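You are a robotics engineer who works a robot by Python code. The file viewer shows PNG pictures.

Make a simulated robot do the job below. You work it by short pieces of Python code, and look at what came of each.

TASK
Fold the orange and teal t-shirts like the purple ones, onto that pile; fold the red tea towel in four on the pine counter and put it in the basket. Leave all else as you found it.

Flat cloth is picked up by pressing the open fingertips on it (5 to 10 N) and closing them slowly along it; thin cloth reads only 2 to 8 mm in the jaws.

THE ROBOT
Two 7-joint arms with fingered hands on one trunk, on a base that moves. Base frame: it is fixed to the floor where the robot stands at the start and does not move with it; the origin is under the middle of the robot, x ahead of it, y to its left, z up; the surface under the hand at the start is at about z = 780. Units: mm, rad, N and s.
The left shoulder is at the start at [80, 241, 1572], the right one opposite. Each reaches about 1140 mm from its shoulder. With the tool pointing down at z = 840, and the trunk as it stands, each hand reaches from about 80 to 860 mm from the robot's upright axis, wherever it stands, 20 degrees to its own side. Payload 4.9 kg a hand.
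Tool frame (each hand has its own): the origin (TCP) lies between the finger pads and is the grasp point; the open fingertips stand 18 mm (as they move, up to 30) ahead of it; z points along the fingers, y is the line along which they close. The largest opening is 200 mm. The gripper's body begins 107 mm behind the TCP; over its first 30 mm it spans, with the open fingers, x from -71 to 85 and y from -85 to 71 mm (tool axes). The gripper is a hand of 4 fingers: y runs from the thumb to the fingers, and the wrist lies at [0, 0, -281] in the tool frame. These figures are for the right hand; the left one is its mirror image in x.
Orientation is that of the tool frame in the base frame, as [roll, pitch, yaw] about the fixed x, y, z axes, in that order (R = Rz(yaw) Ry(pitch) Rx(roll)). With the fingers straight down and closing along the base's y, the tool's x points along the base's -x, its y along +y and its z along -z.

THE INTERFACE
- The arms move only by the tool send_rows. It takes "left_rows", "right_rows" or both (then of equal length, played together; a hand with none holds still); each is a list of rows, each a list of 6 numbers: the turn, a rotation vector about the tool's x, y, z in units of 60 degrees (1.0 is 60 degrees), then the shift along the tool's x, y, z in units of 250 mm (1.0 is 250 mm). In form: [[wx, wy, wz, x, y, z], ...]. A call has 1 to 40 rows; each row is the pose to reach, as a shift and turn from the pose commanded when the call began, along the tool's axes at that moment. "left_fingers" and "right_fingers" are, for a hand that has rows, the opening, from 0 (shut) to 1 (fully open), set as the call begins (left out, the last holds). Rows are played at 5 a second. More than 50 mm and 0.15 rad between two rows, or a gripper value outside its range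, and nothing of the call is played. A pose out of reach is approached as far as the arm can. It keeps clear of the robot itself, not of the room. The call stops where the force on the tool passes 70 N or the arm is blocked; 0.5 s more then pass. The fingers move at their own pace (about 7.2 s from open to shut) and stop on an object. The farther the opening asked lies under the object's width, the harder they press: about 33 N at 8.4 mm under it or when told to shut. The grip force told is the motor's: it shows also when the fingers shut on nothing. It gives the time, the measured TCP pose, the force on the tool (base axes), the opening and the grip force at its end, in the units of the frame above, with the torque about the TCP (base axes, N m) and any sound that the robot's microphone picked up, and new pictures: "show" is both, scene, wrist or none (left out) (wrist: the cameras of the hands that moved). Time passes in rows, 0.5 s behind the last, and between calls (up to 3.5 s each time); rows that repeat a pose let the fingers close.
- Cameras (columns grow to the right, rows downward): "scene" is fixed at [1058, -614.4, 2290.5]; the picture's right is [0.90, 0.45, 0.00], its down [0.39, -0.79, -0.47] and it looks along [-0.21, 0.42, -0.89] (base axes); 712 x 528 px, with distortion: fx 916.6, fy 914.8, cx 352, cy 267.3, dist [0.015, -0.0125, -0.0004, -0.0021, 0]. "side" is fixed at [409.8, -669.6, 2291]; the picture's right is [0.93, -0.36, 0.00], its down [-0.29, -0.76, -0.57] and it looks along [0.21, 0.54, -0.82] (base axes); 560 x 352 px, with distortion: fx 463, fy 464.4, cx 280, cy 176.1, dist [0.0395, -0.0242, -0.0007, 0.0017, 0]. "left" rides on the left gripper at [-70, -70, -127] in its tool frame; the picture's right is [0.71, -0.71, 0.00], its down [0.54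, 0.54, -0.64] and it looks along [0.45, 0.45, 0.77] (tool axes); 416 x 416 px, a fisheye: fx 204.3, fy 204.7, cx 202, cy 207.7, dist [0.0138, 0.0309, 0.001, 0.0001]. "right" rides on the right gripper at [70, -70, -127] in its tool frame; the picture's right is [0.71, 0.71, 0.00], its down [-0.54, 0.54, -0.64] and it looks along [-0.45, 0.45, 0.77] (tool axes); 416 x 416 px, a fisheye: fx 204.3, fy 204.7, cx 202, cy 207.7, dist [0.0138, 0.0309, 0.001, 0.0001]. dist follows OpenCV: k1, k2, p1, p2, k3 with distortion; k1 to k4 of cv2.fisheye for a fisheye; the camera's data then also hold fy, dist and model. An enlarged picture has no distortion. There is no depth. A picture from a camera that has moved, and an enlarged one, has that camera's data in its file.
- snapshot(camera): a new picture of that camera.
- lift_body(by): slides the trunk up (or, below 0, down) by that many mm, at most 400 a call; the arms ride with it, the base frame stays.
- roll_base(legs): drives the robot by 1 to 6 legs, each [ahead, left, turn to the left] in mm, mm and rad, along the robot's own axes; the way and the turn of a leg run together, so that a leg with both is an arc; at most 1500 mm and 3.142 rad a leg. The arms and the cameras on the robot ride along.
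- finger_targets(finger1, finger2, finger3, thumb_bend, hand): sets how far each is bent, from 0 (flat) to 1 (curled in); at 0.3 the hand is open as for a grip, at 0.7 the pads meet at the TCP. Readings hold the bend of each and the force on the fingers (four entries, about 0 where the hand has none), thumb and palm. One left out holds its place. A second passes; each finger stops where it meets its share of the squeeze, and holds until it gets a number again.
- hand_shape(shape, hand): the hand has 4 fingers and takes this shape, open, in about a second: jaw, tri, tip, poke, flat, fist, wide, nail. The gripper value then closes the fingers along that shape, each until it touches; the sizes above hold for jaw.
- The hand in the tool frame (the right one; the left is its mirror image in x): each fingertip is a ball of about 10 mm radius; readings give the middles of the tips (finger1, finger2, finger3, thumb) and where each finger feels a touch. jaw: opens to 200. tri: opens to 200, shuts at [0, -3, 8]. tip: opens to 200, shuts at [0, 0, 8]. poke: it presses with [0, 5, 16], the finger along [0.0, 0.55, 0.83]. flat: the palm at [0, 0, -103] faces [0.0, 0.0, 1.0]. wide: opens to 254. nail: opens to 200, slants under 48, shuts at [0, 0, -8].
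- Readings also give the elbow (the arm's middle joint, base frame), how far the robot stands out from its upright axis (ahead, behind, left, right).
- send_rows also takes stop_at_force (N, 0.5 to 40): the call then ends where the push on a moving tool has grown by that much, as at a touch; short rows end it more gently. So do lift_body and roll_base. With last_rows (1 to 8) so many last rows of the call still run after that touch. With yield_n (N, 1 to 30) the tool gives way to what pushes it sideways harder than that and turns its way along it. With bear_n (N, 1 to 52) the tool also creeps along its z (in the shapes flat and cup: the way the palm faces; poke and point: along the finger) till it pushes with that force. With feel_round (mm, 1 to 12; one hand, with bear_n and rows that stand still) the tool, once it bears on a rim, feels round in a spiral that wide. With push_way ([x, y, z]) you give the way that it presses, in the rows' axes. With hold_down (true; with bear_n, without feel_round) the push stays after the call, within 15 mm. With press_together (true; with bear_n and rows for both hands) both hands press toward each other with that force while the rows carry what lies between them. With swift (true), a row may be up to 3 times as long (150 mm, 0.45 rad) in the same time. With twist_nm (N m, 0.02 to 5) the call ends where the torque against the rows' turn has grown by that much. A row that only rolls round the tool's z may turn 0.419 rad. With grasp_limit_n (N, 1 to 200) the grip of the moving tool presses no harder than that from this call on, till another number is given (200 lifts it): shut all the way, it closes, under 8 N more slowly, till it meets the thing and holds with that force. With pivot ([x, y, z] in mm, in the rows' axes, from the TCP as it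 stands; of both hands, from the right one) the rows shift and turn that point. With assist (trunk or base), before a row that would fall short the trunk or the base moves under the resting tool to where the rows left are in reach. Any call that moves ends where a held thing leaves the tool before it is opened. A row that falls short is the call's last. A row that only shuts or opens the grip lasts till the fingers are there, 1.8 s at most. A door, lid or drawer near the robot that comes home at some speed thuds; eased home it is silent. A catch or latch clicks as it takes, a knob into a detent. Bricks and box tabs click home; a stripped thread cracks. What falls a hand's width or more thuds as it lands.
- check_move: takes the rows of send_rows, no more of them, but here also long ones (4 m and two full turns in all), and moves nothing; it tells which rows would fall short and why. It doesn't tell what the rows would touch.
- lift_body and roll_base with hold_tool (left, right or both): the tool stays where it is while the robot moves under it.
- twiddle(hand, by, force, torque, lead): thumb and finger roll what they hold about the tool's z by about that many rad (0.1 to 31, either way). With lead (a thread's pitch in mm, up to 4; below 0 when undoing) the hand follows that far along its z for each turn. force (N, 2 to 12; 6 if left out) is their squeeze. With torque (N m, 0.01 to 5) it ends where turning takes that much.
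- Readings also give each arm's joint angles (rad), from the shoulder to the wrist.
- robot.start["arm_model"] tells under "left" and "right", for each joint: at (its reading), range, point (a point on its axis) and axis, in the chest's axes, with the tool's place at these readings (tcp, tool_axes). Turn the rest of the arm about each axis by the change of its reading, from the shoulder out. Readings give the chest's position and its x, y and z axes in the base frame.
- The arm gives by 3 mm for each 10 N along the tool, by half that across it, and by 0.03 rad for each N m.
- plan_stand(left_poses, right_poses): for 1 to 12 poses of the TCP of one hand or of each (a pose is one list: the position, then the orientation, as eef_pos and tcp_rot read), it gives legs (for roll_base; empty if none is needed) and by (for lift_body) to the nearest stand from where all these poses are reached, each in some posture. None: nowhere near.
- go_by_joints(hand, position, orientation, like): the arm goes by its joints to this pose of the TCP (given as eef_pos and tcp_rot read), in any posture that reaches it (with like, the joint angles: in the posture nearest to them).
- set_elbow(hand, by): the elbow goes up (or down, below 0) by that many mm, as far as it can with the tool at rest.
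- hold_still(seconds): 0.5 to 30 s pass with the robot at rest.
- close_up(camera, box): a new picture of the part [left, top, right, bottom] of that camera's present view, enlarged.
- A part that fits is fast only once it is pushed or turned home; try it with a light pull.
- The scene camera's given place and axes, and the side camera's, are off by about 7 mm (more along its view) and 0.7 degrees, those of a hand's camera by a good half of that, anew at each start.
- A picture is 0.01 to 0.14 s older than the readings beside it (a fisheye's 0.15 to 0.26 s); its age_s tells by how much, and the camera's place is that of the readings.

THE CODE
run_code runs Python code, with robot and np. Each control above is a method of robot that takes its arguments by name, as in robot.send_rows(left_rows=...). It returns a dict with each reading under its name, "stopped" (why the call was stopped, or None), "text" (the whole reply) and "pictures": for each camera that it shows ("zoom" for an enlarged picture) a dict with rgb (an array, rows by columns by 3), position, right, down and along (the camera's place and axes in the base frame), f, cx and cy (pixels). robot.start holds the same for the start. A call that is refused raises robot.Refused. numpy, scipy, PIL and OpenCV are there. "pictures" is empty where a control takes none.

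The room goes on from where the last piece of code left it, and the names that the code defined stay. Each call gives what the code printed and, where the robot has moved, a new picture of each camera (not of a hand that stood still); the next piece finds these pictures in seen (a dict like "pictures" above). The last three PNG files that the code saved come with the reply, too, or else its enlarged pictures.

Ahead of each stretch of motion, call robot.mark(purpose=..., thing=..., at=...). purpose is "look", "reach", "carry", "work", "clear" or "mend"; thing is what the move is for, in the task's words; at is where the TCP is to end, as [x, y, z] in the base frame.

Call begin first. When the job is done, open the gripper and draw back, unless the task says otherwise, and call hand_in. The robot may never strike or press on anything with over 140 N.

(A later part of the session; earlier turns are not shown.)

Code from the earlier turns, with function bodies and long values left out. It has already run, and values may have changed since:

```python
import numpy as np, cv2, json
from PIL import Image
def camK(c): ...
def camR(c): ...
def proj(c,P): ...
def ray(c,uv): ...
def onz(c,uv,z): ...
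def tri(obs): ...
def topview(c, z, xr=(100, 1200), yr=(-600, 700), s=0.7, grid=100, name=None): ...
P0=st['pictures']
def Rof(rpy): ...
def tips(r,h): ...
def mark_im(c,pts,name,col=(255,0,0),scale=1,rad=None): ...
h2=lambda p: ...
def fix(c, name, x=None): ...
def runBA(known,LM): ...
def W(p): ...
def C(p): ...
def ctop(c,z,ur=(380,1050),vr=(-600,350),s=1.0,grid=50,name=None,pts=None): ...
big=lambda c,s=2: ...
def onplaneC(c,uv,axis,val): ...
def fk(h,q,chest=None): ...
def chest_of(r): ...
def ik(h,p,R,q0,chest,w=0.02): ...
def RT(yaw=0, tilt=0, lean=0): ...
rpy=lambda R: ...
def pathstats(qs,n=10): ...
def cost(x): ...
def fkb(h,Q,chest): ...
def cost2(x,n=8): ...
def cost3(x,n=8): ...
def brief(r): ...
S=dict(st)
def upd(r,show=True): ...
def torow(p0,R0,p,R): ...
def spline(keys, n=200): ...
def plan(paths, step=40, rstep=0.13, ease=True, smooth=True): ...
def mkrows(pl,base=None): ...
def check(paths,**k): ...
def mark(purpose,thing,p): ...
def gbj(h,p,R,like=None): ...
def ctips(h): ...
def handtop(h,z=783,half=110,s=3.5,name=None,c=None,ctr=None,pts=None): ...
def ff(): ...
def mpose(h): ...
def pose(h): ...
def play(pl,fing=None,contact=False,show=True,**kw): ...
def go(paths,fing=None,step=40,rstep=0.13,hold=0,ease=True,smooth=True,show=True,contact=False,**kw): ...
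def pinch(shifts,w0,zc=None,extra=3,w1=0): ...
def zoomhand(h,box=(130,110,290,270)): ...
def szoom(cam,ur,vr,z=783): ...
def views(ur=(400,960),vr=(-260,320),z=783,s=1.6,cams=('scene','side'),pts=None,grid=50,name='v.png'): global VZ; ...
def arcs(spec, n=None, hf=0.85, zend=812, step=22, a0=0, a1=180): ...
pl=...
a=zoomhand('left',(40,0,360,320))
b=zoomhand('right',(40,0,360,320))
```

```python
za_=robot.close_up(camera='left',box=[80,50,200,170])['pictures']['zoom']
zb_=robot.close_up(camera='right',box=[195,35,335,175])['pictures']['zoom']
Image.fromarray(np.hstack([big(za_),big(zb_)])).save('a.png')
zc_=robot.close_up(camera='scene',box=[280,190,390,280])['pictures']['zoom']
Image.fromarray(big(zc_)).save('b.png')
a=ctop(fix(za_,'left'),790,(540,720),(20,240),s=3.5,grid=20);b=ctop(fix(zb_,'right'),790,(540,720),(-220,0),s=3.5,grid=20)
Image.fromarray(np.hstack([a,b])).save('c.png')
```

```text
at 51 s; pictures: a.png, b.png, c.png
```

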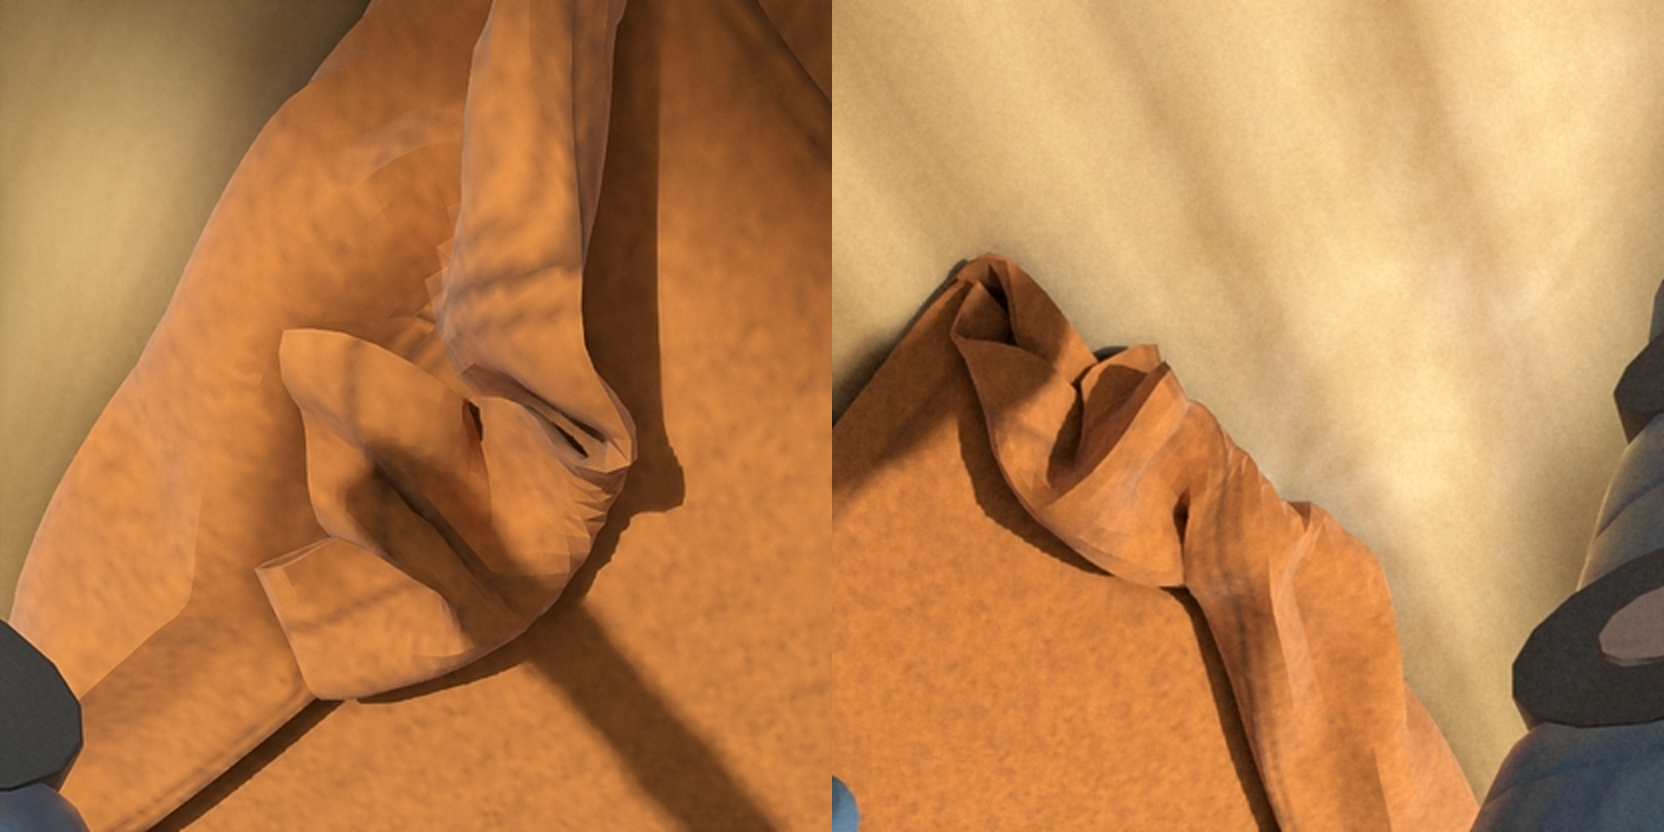

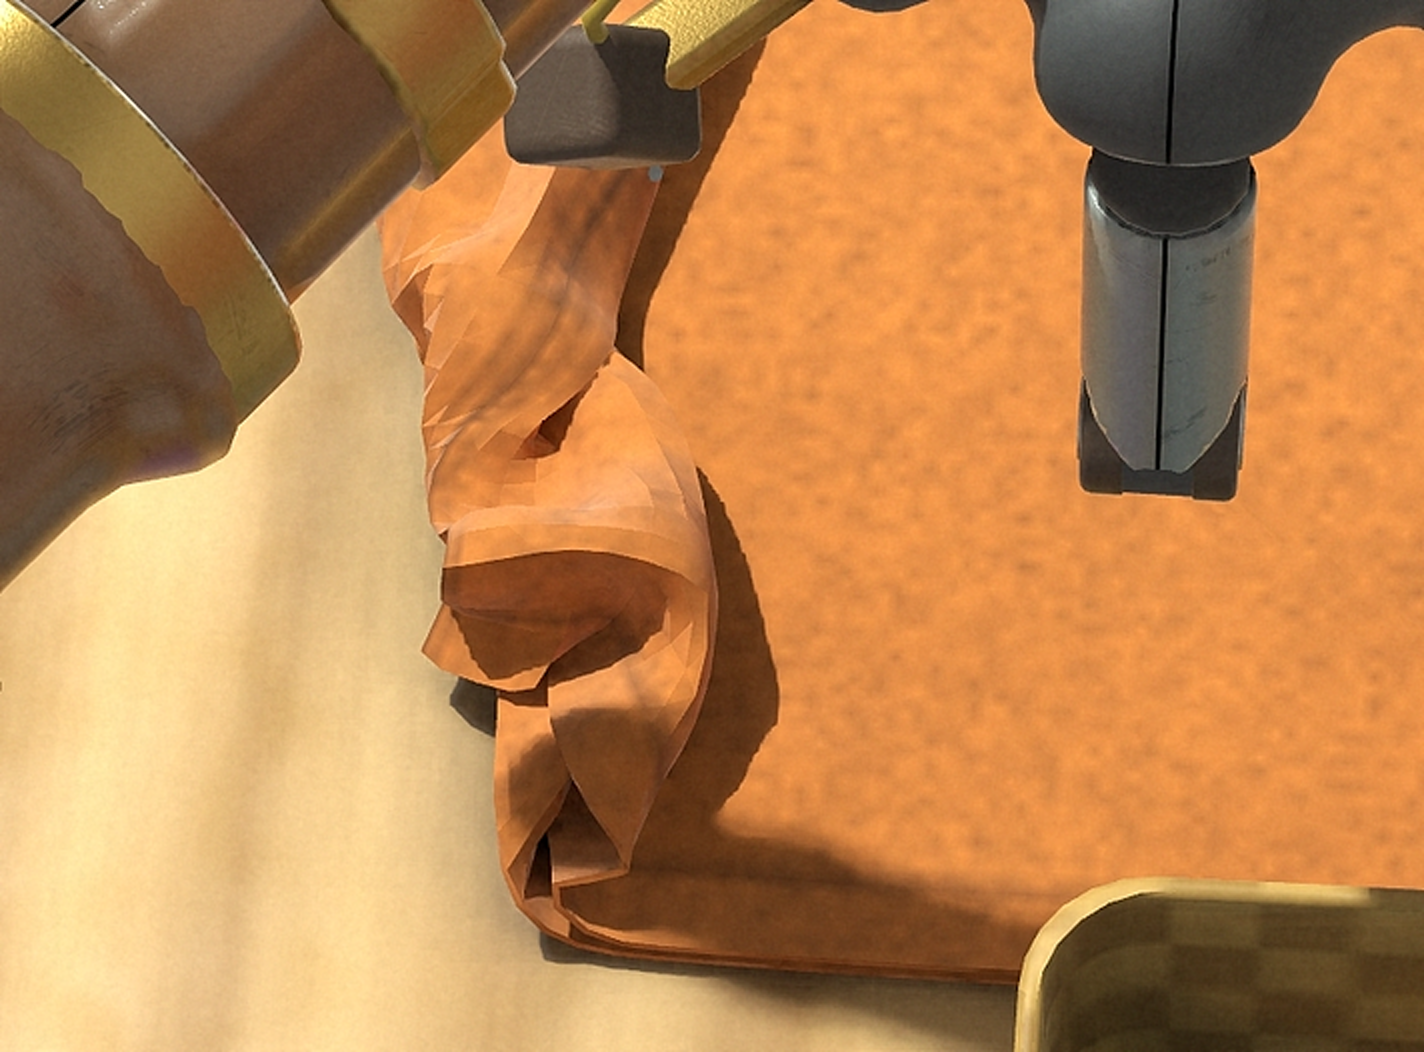

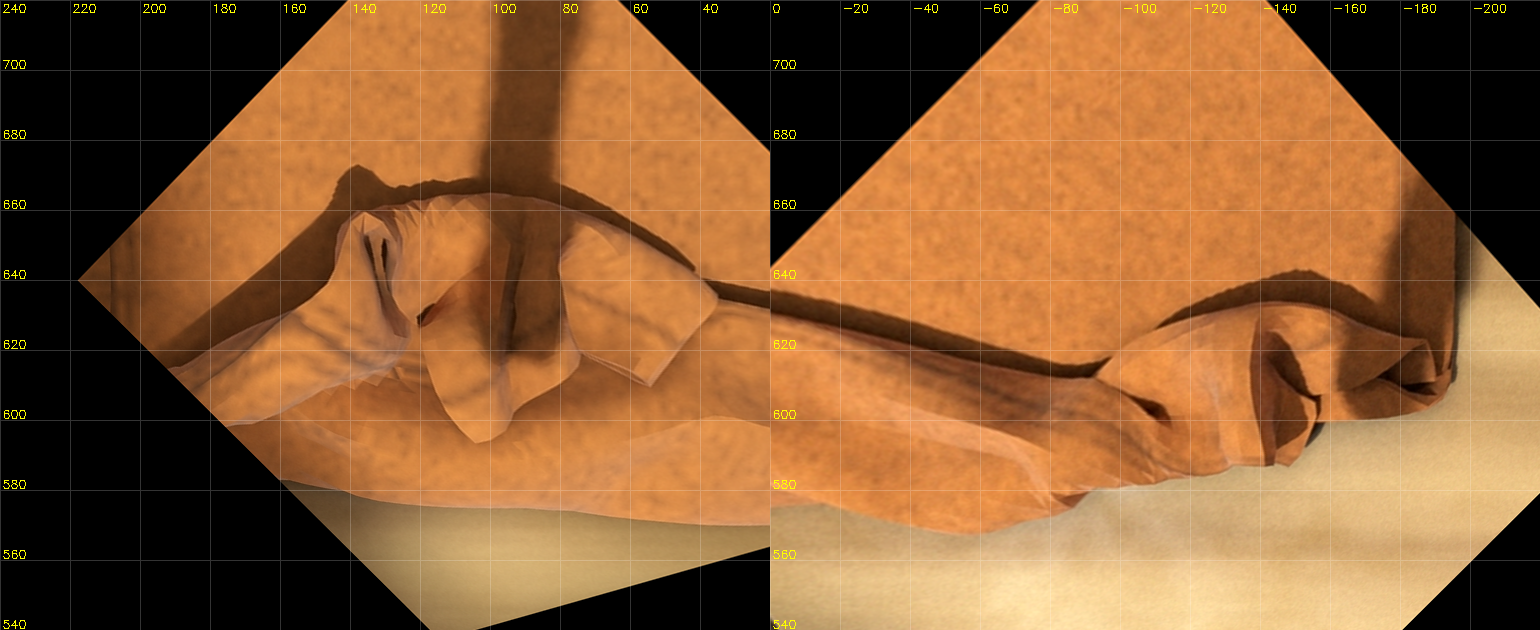

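```python
def T3(label,*obs):
    p,r=tri(obs); print(label,np.round(C(p),1),np.round(r,1)); return C(p)
cs=fix(zc_,'scene');cr=fix(zb_,'right');cl=fix(za_,'left')
T3('hem corner',(cs,h2((421,652))),(cr,h2((1158-832,345))))
T3('hem crest end',(cs,h2((447,567))),(cr,h2((1170-832,365))))
T3('hem kink',(cs,h2((545,688))),(cr,h2((1078-832,378))))
T3('hem bulge corner',(cs,h2((628,872))),(cr,h2((951-832,333))))
T3('notch',(cs,h2((613,347))),(cr,h2((1185-832,586))))
zd=robot.close_up(camera='side',box=[195,160,255,210])['pictures']['zoom'];Image.fromarray(big(zd)).save('a.png')
ze=robot.close_up(camera='side',box=[225,195,285,245])['pictures']['zoom'];Image.fromarray(big(ze)).save('b.png')
```

```text
hem corner [ 584.8 -147.7  793.3] [2.3 2.3]
hem crest end [ 590.4 -148.9  823.5] [2.2 2.2]
hem kink [ 605.4 -159.5  806.9] [1.5 1.5]
hem bulge corner [ 621.2 -188.   802.1] [1.9 1.9]
notch [ 612.4 -105.2  820.7] [2.3 2.3]
at 51 s; pictures: a.png, b.png
```

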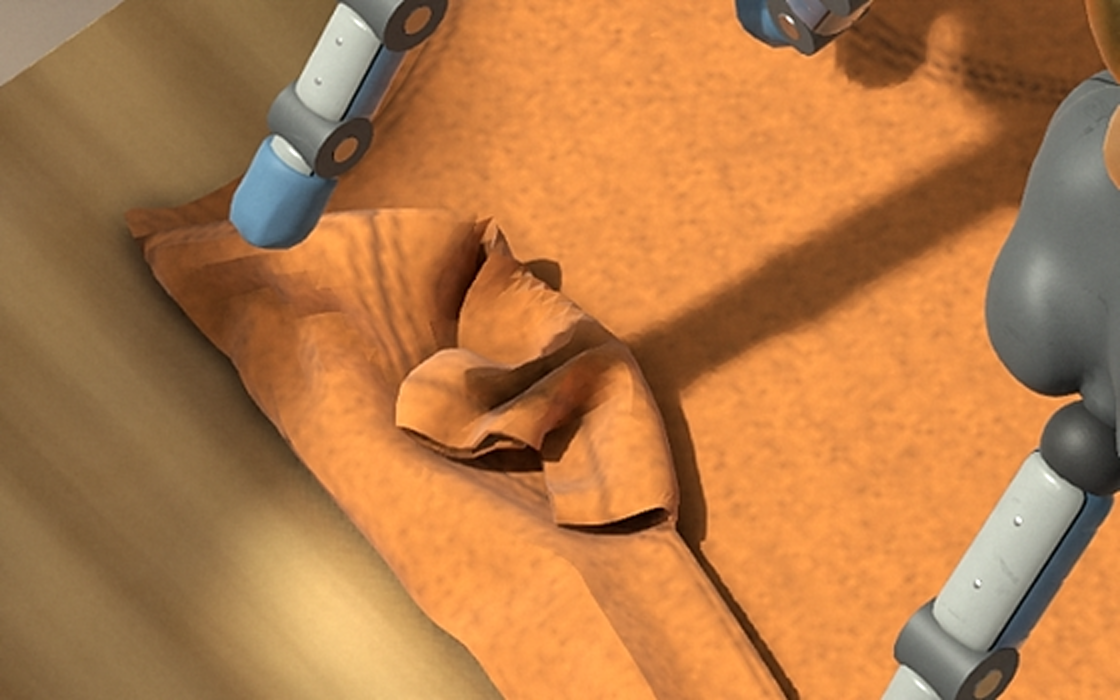

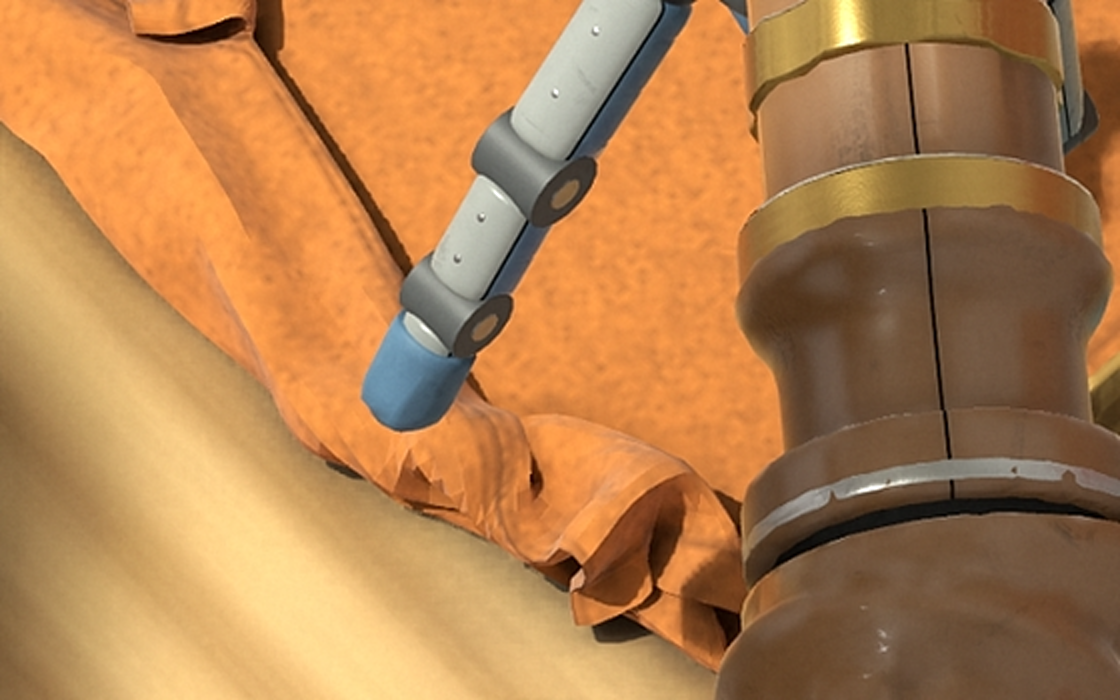

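```python
mark('mend','orange t-shirt: free the spare fingers for a crosswise pinch',pose('right')[0])
r=upd(robot.finger_targets(finger1=1.0,finger3=1.0,hand='right'))
print(S['right_fingertips'],S['right_bend'],S['right_finger forces'],S['right_shape'])
a=zoomhand('right',(40,40,360,360));Image.fromarray(big(a)).save('a.png')
b=robot.close_up(camera='side',box=[230,150,310,230])['pictures']['zoom'];Image.fromarray(big(b)).save('b.png')
```

```text
t=52.7 stopped=None
 left C=[730.1 125.6 900.4] F=[-0.3 -0.1 -0.1] w=30.4 gf=0.0 q=[ 0.51  1.45 -2.13  1.59  1.4  -1.01 -0.41] elb=[ 547.  428. 1407.]
 right C=[ 699.9 -129.   910.5] F=[-0.7  0.5  2.2] w=78.1 gf=0.0 q=[ 0.75  0.81 -1.54  1.7   0.81 -1.68 -0.67] elb=[ 414. -432. 1175.]
[[88.8, 0.2, 12.9], [-0.3, 24.7, 8.0], [-92.1, 0.2, 14.0], [-0.1, -25.6, 7.8]] [0.38, 0.64, 0.37, 0.64] [0.0, 0.0, 0.0, 0.0, 0.0, 0.0] fingers
at 53 s; pictures: scene, right, side, a.png, b.png
```

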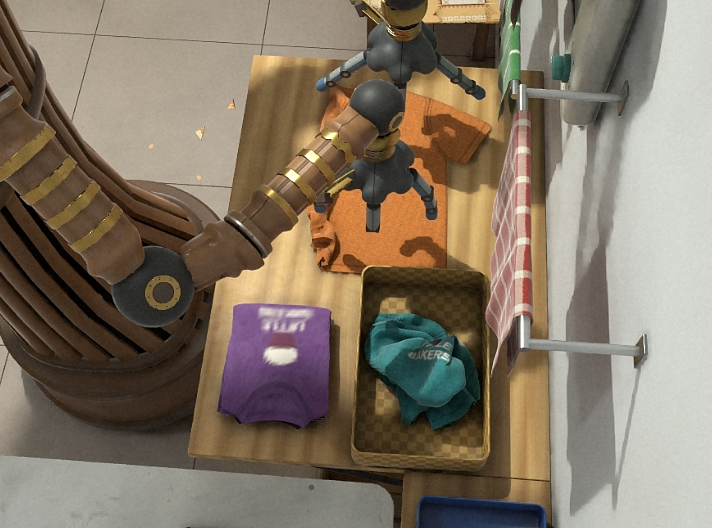

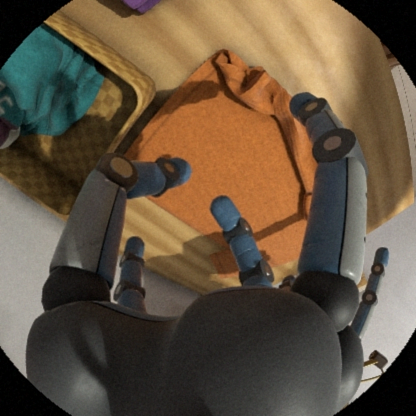

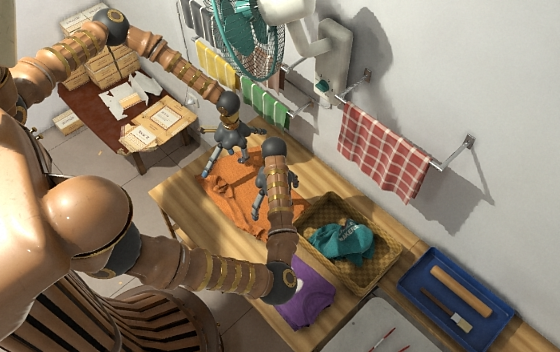

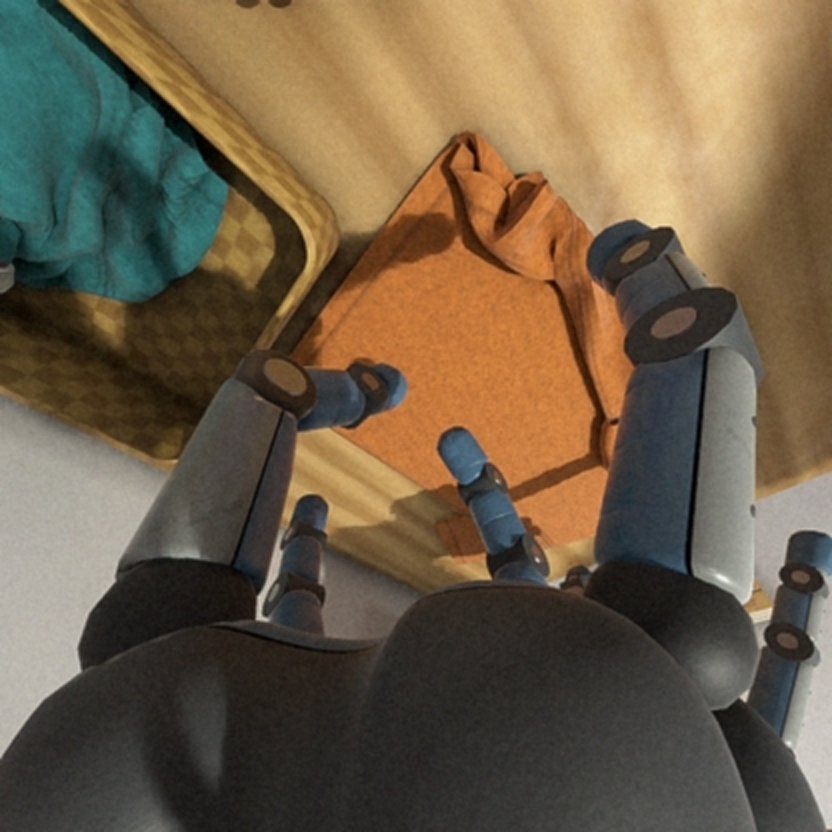

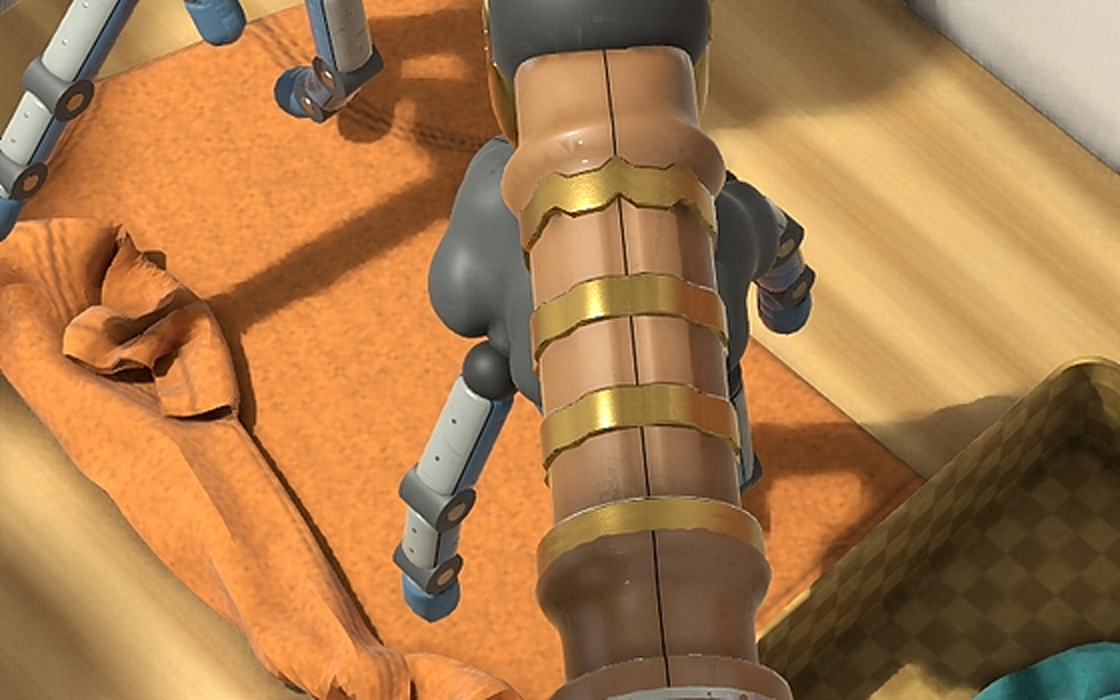

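```python
r=upd(robot.hold_still(seconds=2.0))
print(S['right_fingertips'],S['right_bend'],S['right_finger forces'],S['right_shape'])
a=zoomhand('right',(40,40,360,360));Image.fromarray(big(a)).save('a.png')
b=robot.close_up(camera='scene',box=[320,120,440,240])['pictures']['zoom'];Image.fromarray(big(b)).save('b.png')
```

```text
t=54.7 stopped=None
 left C=[730.1 125.6 900.4] F=[-0.2 -0.2  0. ] w=30.4 gf=0.0 q=[ 0.51  1.45 -2.13  1.59  1.4  -1.01 -0.41] elb=[ 547.  428. 1407.]
 right C=[ 699.9 -129.   910.5] F=[-0.8  0.3  2.2] w=14.3 gf=0.0 q=[ 0.75  0.81 -1.54  1.7   0.81 -1.68 -0.67] elb=[ 414. -432. 1175.]
[[6.5, 0.0, -5.5], [-0.3, 24.7, 8.0], [-7.1, 0.7, -1.8], [-0.1, -25.6, 7.8]] [0.75, 0.64, 0.74, 0.64] [0.0, 0.0, 0.0, 0.1, 0.1, 0.0] fingers
at 55 s; pictures: scene, right, side, a.png, b.png
```

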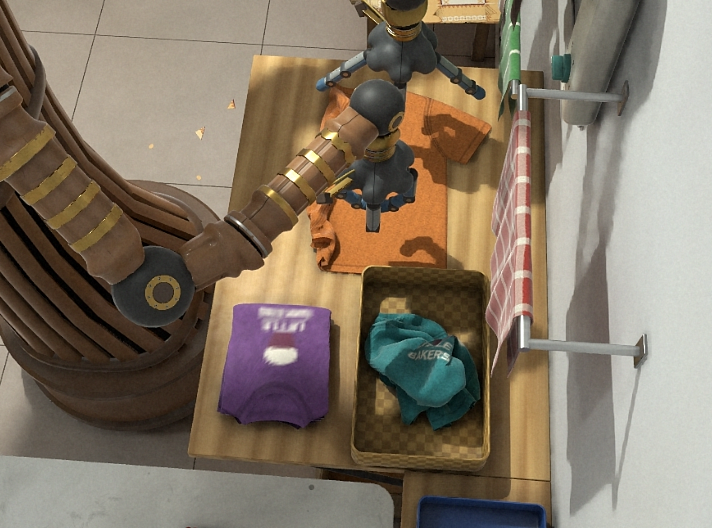

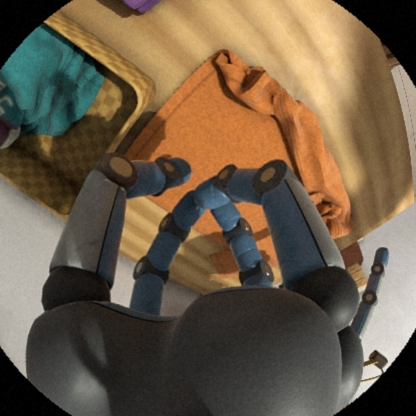

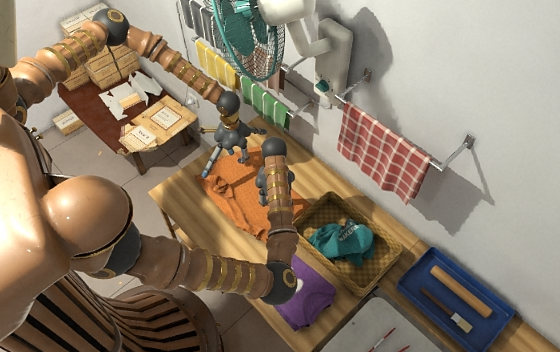

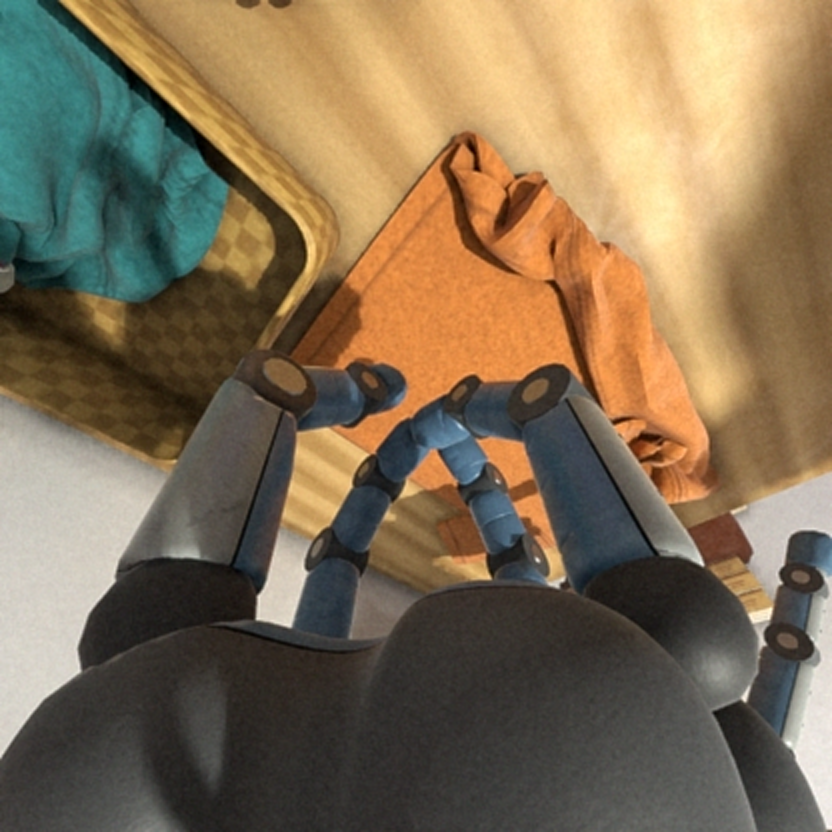

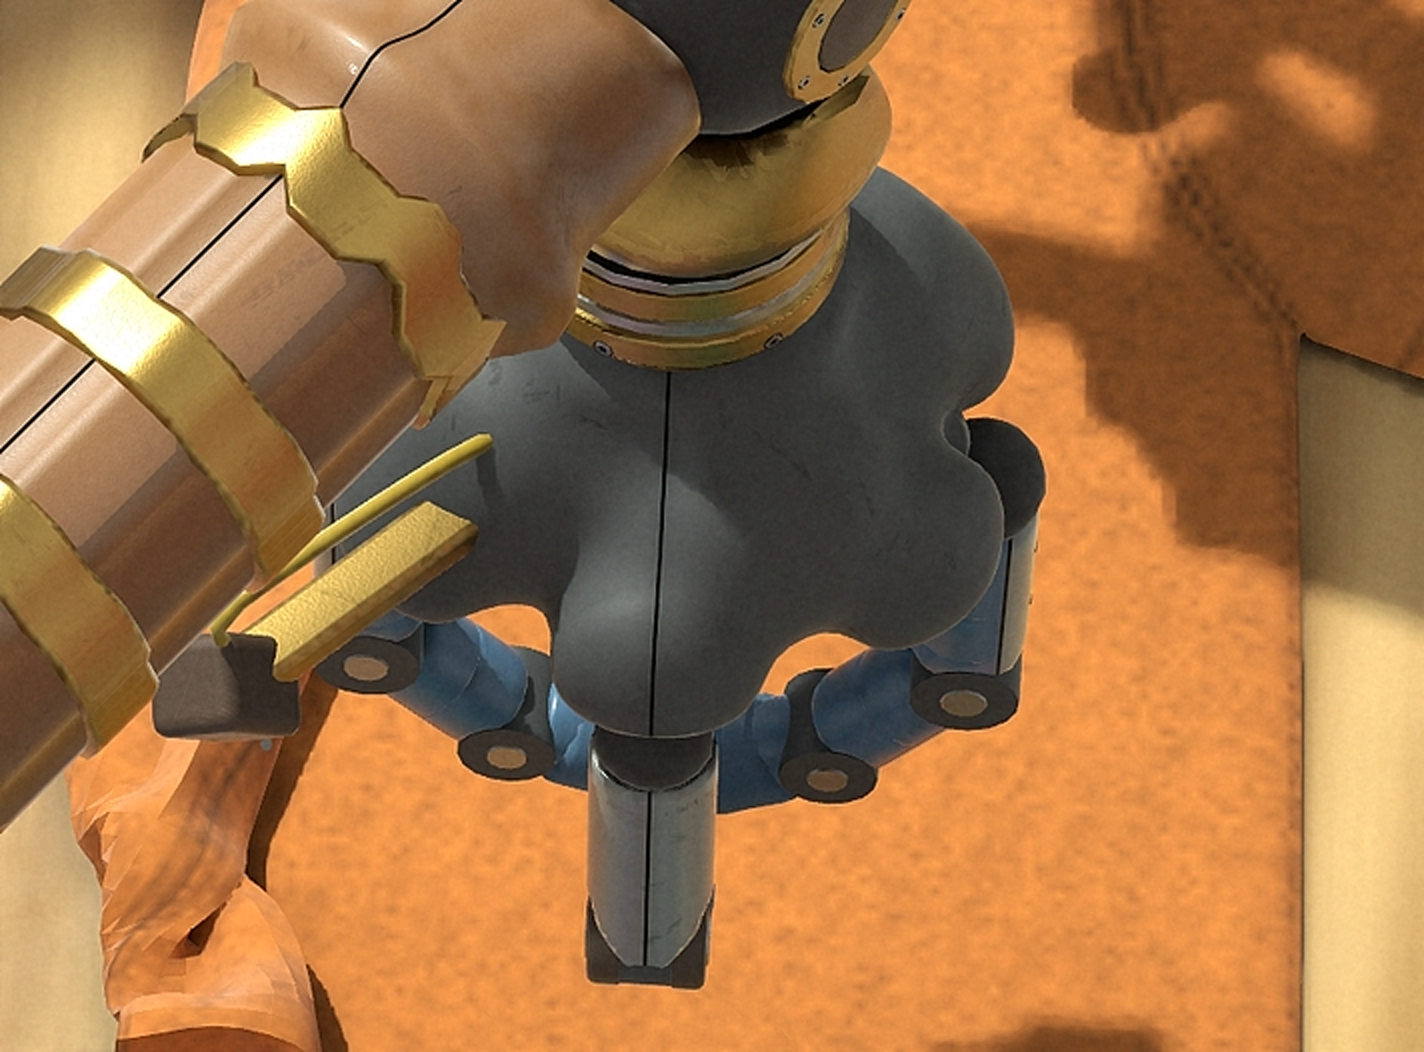

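```python
def ft(h,show=True,**k):
    r=upd(robot.finger_targets(hand=h,**k),False)
    if show: print('t',S['t'],h,S[h+'_fingertips'],S[h+'_bend'],S[h+'_finger forces'],'gf',S[h+'_gripper_force'],'w',S[h+'_gripper_width'],'F',np.round(C(S[h+'_wrist_force']),1),'z',S[h+'_eef_pos'][2])
    return r
ft('right',finger3=0.6)
ft('right',finger1=1.0)
ft('right',finger3=1.0)
a=zoomhand('right',(40,40,360,360));Image.fromarray(big(a)).save('a.png')
```

```text
t 56.0 right [[-25.9, 0.1, -47.8], [-0.3, 24.7, 8.0], [-33.6, -0.2, 8.1], [-0.1, -25.6, 7.8]] [0.96, 0.64, 0.6, 0.64] [0.0, 0.0, 0.1, 0.1, 0.0, 0.1] gf 0.0 w 51.8 F [-0.8  0.3  2.2] z 910.5
t 56.9 right [[-25.4, -0.4, -57.0], [-0.3, 24.7, 8.0], [-33.6, -0.2, 8.1], [-0.1, -25.6, 7.8]] [1.0, 0.64, 0.6, 0.64] [0.0, 0.0, 0.0, 0.1, 0.0, 0.0] gf 0.0 w 59.8 F [-0.8  0.4  2.3] z 910.5
t 58.2 right [[-25.4, -0.4, -57.0], [-0.3, 24.7, 8.0], [10.4, -0.9, -22.0], [-0.1, -25.6, 7.8]] [1.0, 0.64, 0.84, 0.64] [0.0, 0.0, 0.1, 0.0, 0.0, 0.1] gf 0.0 w 59.8 F [-0.7  0.5  2.3] z 910.5
at 58 s; pictures: scene, right, side, a.png
```

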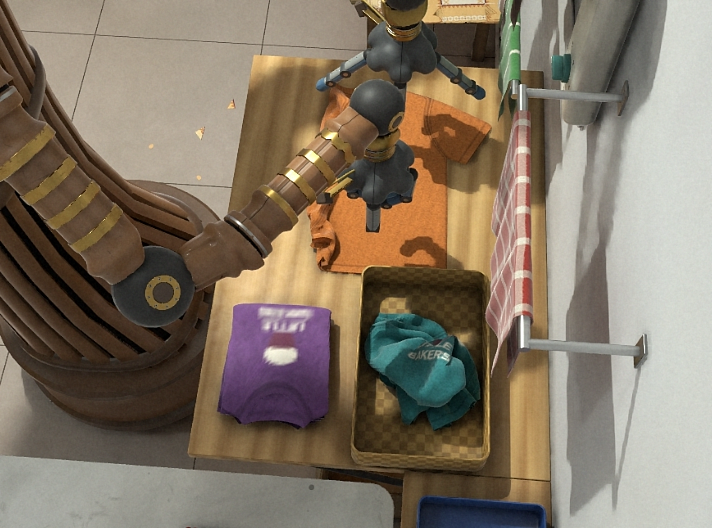

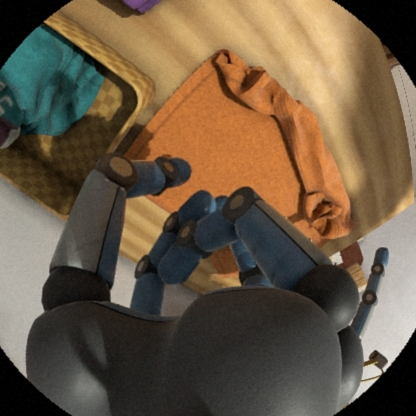

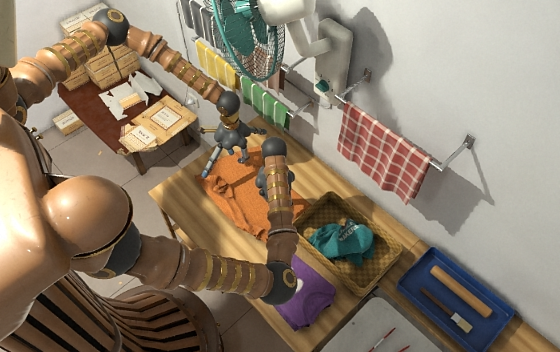

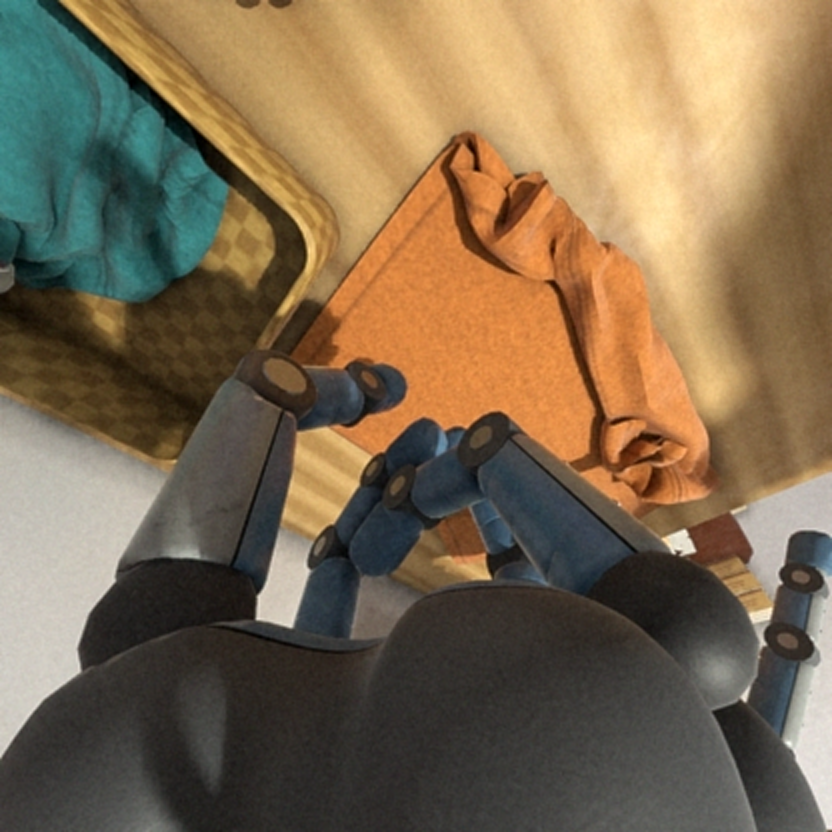

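```python
cd=fix(zd,'side')
T3('tip',(cd,h2((398,425))),(cl,h2((283,332))))
T3('tipb',(cd,h2((398,425))),(cl,h2((280,372))))
T3('tipc',(cd,h2((400,388))),(cl,h2((283,332))))
T3('mid',(cd,h2((541,450))),(cl,h2((330,538))))
T3('low1',(cd,h2((555,524))),(cl,h2((258,568))))
T3('low2',(cd,h2((670,512))),(cl,h2((312,697))))
T3('peak',(cd,h2((495,220))),(cl,h2((635,455))))
ze2=robot.close_up(camera='right',box=[290,185,360,255])['pictures']['zoom'];Image.fromarray(big(ze2)).save('a.png')
```

```text
tip [598.3 112.1 810.7] [0.8 0.8]
tipb [599.4 108.4 814.5] [3.5 3.5]
tipc [602.  115.4 821. ] [0.2 0.2]
mid [621.9  81.9 806.5] [0.1 0.1]
low1 [611.8  62.8 802.5] [0.9 0.9]
low2 [635.4  43.7 804.3] [0.1 0.1]
peak [658.6 144.2 815.1] [0.5 0.5]
at 58 s; pictures: a.png
```

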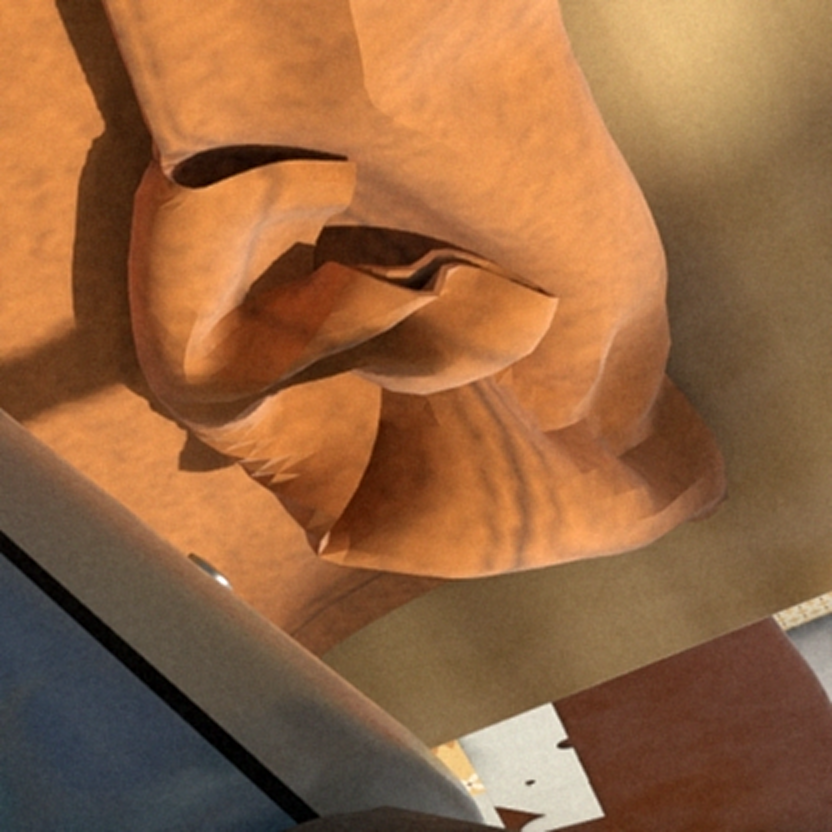

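```python
def PP(p,R): return (np.array(p,float)-8*R[:,2],R)
def pp(h):
    p,R=mpose(h); return p+8*R[:,2]
def bend(r): return float(0.7-(r-10)/250)
mark('mend','orange t-shirt: take the sleeve tip and hem corner by their ends',[590,-150,800])
ft('left',finger1=1.0,finger3=0.5,finger2=bend(20),thumb_bend=bend(20))
RL=RT(-205,30);RR=RT(0,38)
paths={'left':[PP([620,118,880],RT(-195,15)),PP([570,114,838],RL)],'right':[PP([600,-142,870],RT(0,20)),PP([560,-150,812],RR)]}
check(paths)
```

```text
t 59.5 left [[-92.8, 0.4, 14.8], [-0.3, 20.1, 8.1], [99.6, 0.3, 13.9], [-0.1, -20.4, 8.7]] [0.36, 0.66, 0.33, 0.66] [0.1, 0.1, 0.0, 0.1, 0.0, 0.0] gf 0.0 w 80.9 F [-0.3 -0.2 -0.1] z 900.4
6 rows: every row is in reach
left fingertips at the last pose, as now bent (base frame): [[403.0, 333.0, 790.0], [483.0, 304.0, 834.0], [574.0, 315.0, 878.0], [482.0, 343.0, 842.0]]
right fingertips at the last pose, as now bent (base frame): [[555.0, 66.0, 882.0], [566.0, 97.0, 812.0], [541.0, 60.0, 833.0], [585.0, 51.0, 812.0]]
at 59 s; pictures: scene, right, left, side
```

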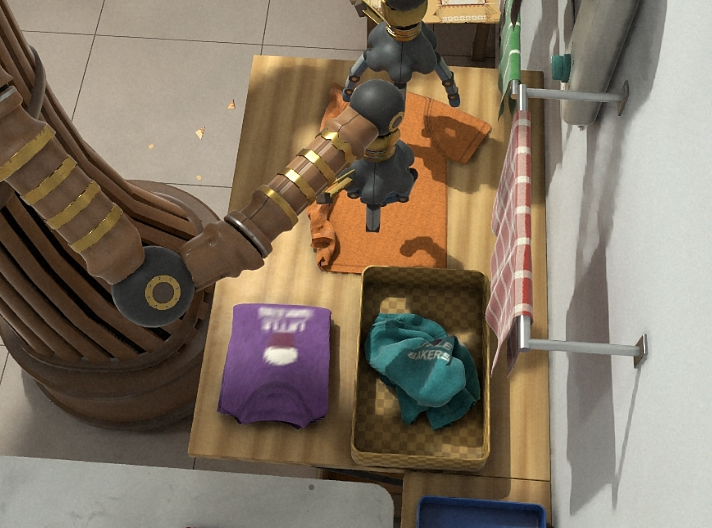

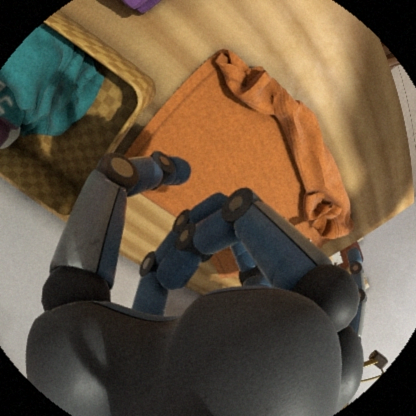

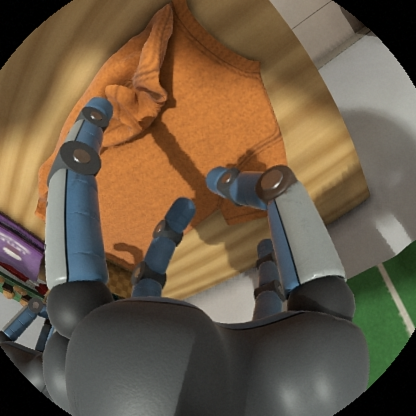

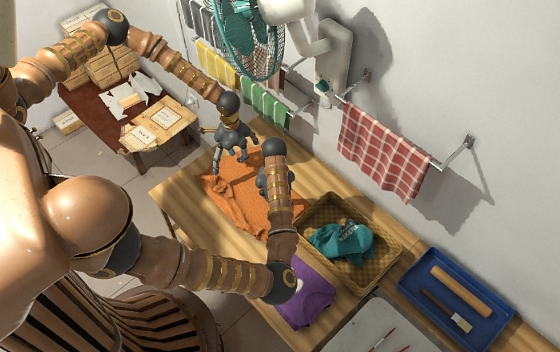

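```python
r=go(paths,step=22,rstep=0.09)
ft('left',finger3=1.0)
print(S['right_fingertips'],S['right_bend'])
def hz(box=(110,90,310,290),name='a.png',hs=('left','right')):
    global HZ
    HZ={h:fix(zoomhand(h,box),h) for h in hs}
    Image.fromarray(np.hstack([big(HZ[h]) for h in hs])).save(name)
hz()
```

```text
9 rows
t=61.8 stopped=None
 left C=[565.2 114.1 844.9] F=[ 2.  -0.9  1.4] w=32.9 gf=0.0 q=[ 0.55  1.29 -2.49  2.11  0.23 -1.27  0.14] elb=[ 517.  441. 1329.]
 right C=[ 555.2 -150.8  818. ] F=[ 1.  -0.8  3.4] w=62.9 gf=0.0 q=[ 1.4   0.77 -2.53  2.08 -0.25 -1.23 -0.19] elb=[ 221. -520. 1138.]
t 63.1 left [[26.5, -0.4, -53.4], [-0.3, 20.1, 8.1], [9.0, 0.0, -8.9], [-0.1, -20.4, 8.7]] [0.98, 0.66, 0.75, 0.66] [0.0, 0.0, 0.0, 0.0, 0.1, 0.0] gf 0.0 w 54.6 F [ 2.2 -1.   1.4] z 845.4
[[-25.5, 0.4, -61.4], [-0.3, 24.7, 8.0], [16.2, 0.3, -31.2], [-0.1, -25.6, 7.8]] [1.0, 0.64, 0.88, 0.64]
at 63 s; pictures: scene, right, left, side, a.png
```

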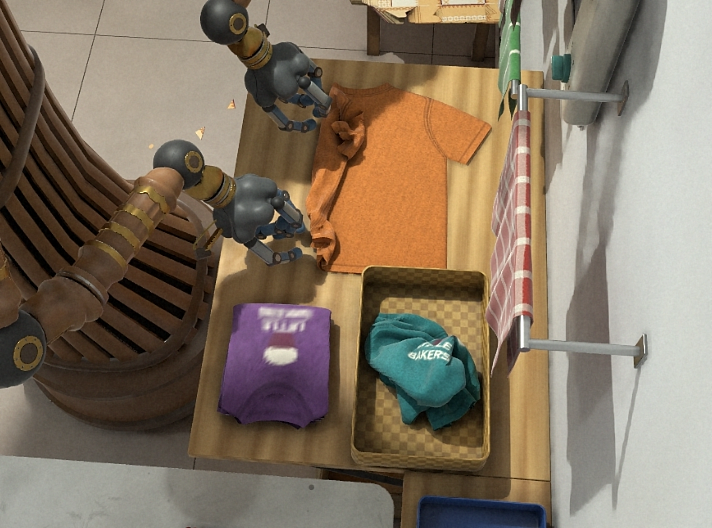

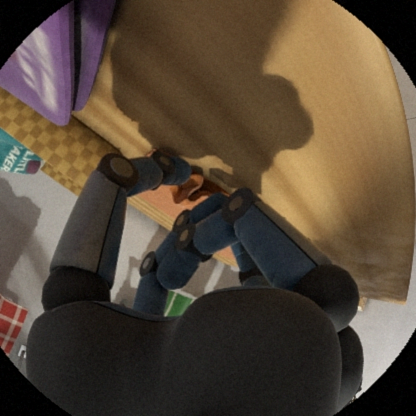

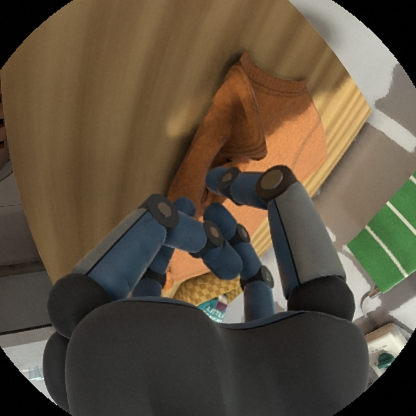

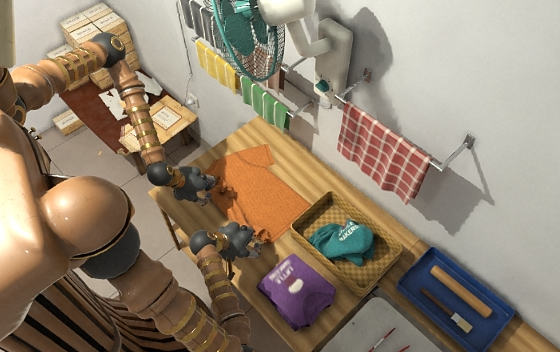

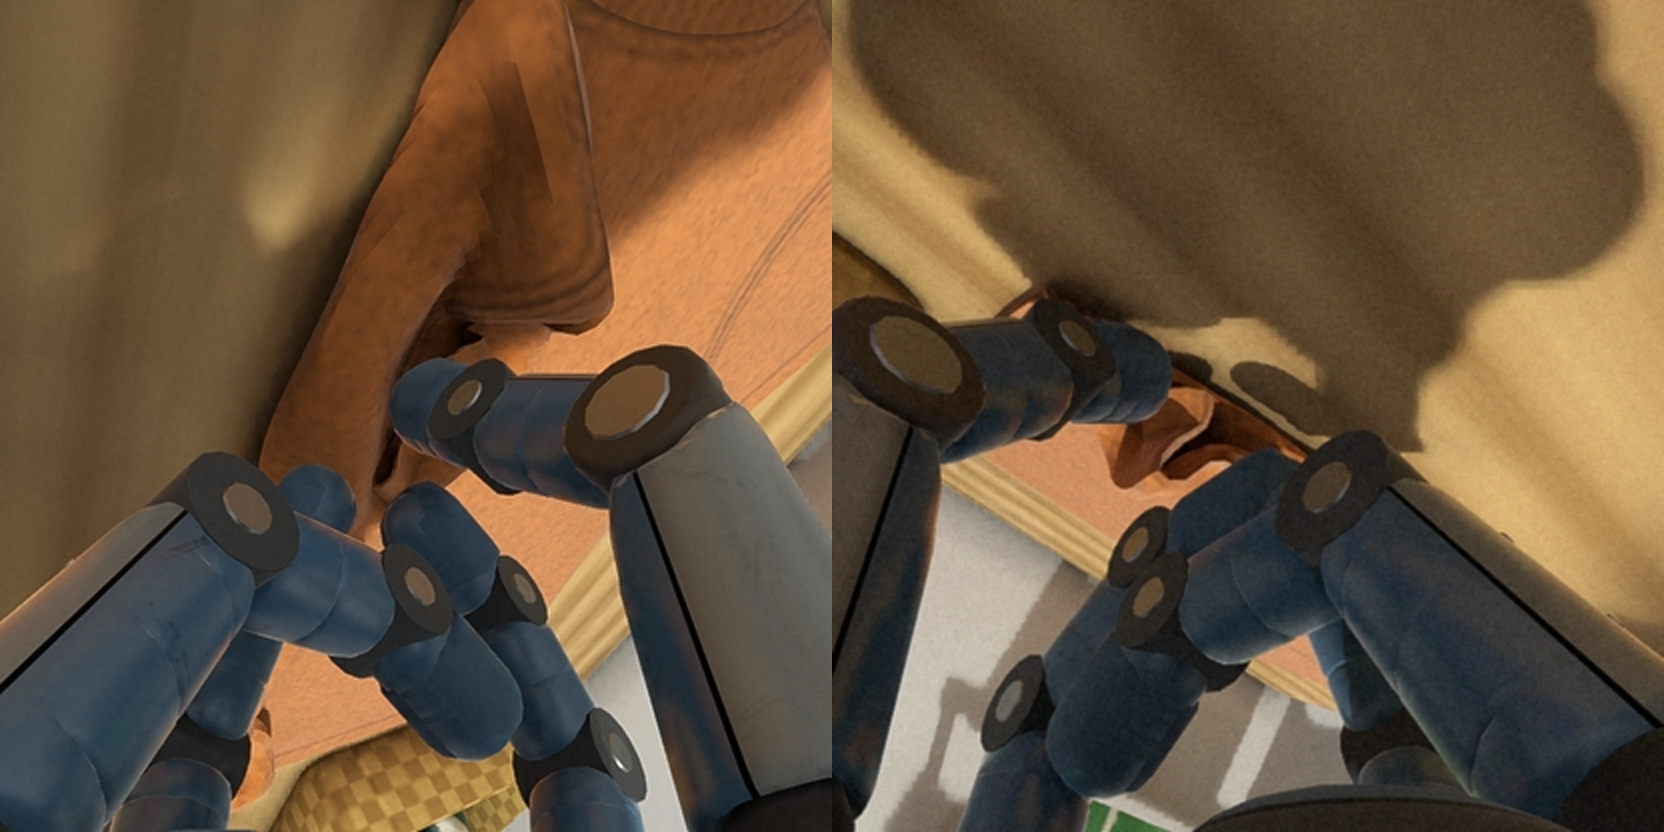

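```python
r=go({'left':[PP([603,114,813],RL)],'right':[PP([575,-157,802],RR),PP([591,-157,799],RR)][1:]},step=12)
print(S['left_fingertips'],S['left_bend'])
def cz(cam,P,half=70):
    c=fix(P0[cam],cam); uv=proj(c,W(P)); k=half*c['f']/np.dot(W(P)-c['position'],c['along'])
    H,Wd=c['rgb'].shape[:2]; kx=max(k*Wd/H,Wd/12); ky=max(k,H/12)
    box=[int(max(0,uv[0]-kx)),int(max(0,uv[1]-ky)),int(min(Wd,uv[0]+kx)),int(min(H,uv[1]+ky))]
    return fix(robot.close_up(camera=cam,box=box)['pictures']['zoom'],cam)
def pair(Ps,cam='scene',half=70,name='b.png',s=1.3):
    global PZ
    PZ=[cz(cam,P,half) for P in Ps]
    ims=[cv2.resize(z['rgb'],None,fx=s,fy=s,interpolation=cv2.INTER_CUBIC) for z in PZ]; H=min(i.shape[0] for i in ims)
    Image.fromarray(np.hstack([i[:H] for i in ims])).save(name)
pair([pp('left'),pp('right')]);pair([pp('left'),pp('right')],'side',name='c.png',s=1.6)
```

```text
4 rows
t=64.4 stopped=None
 left C=[598.8 114.6 819.5] F=[ 2.2 -1.3  1.4] w=58.6 gf=0.0 q=[ 0.58  1.25 -2.46  2.    0.24 -1.19  0.05] elb=[ 505.  446. 1310.]
 right C=[ 585.5 -157.6  804.9] F=[ 2.4 -2.2  1.9] w=62.9 gf=0.1 q=[ 1.38  0.75 -2.46  2.   -0.2  -1.18 -0.23] elb=[ 229. -513. 1135.]
[[27.4, -0.4, -61.0], [-0.3, 20.1, 8.1], [-14.0, -0.3, -32.3], [0.1, -16.3, 6.1]] [1.0, 0.66, 0.88, 0.68]
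at 64 s; pictures: scene, right, left, side, b.png, c.png
```

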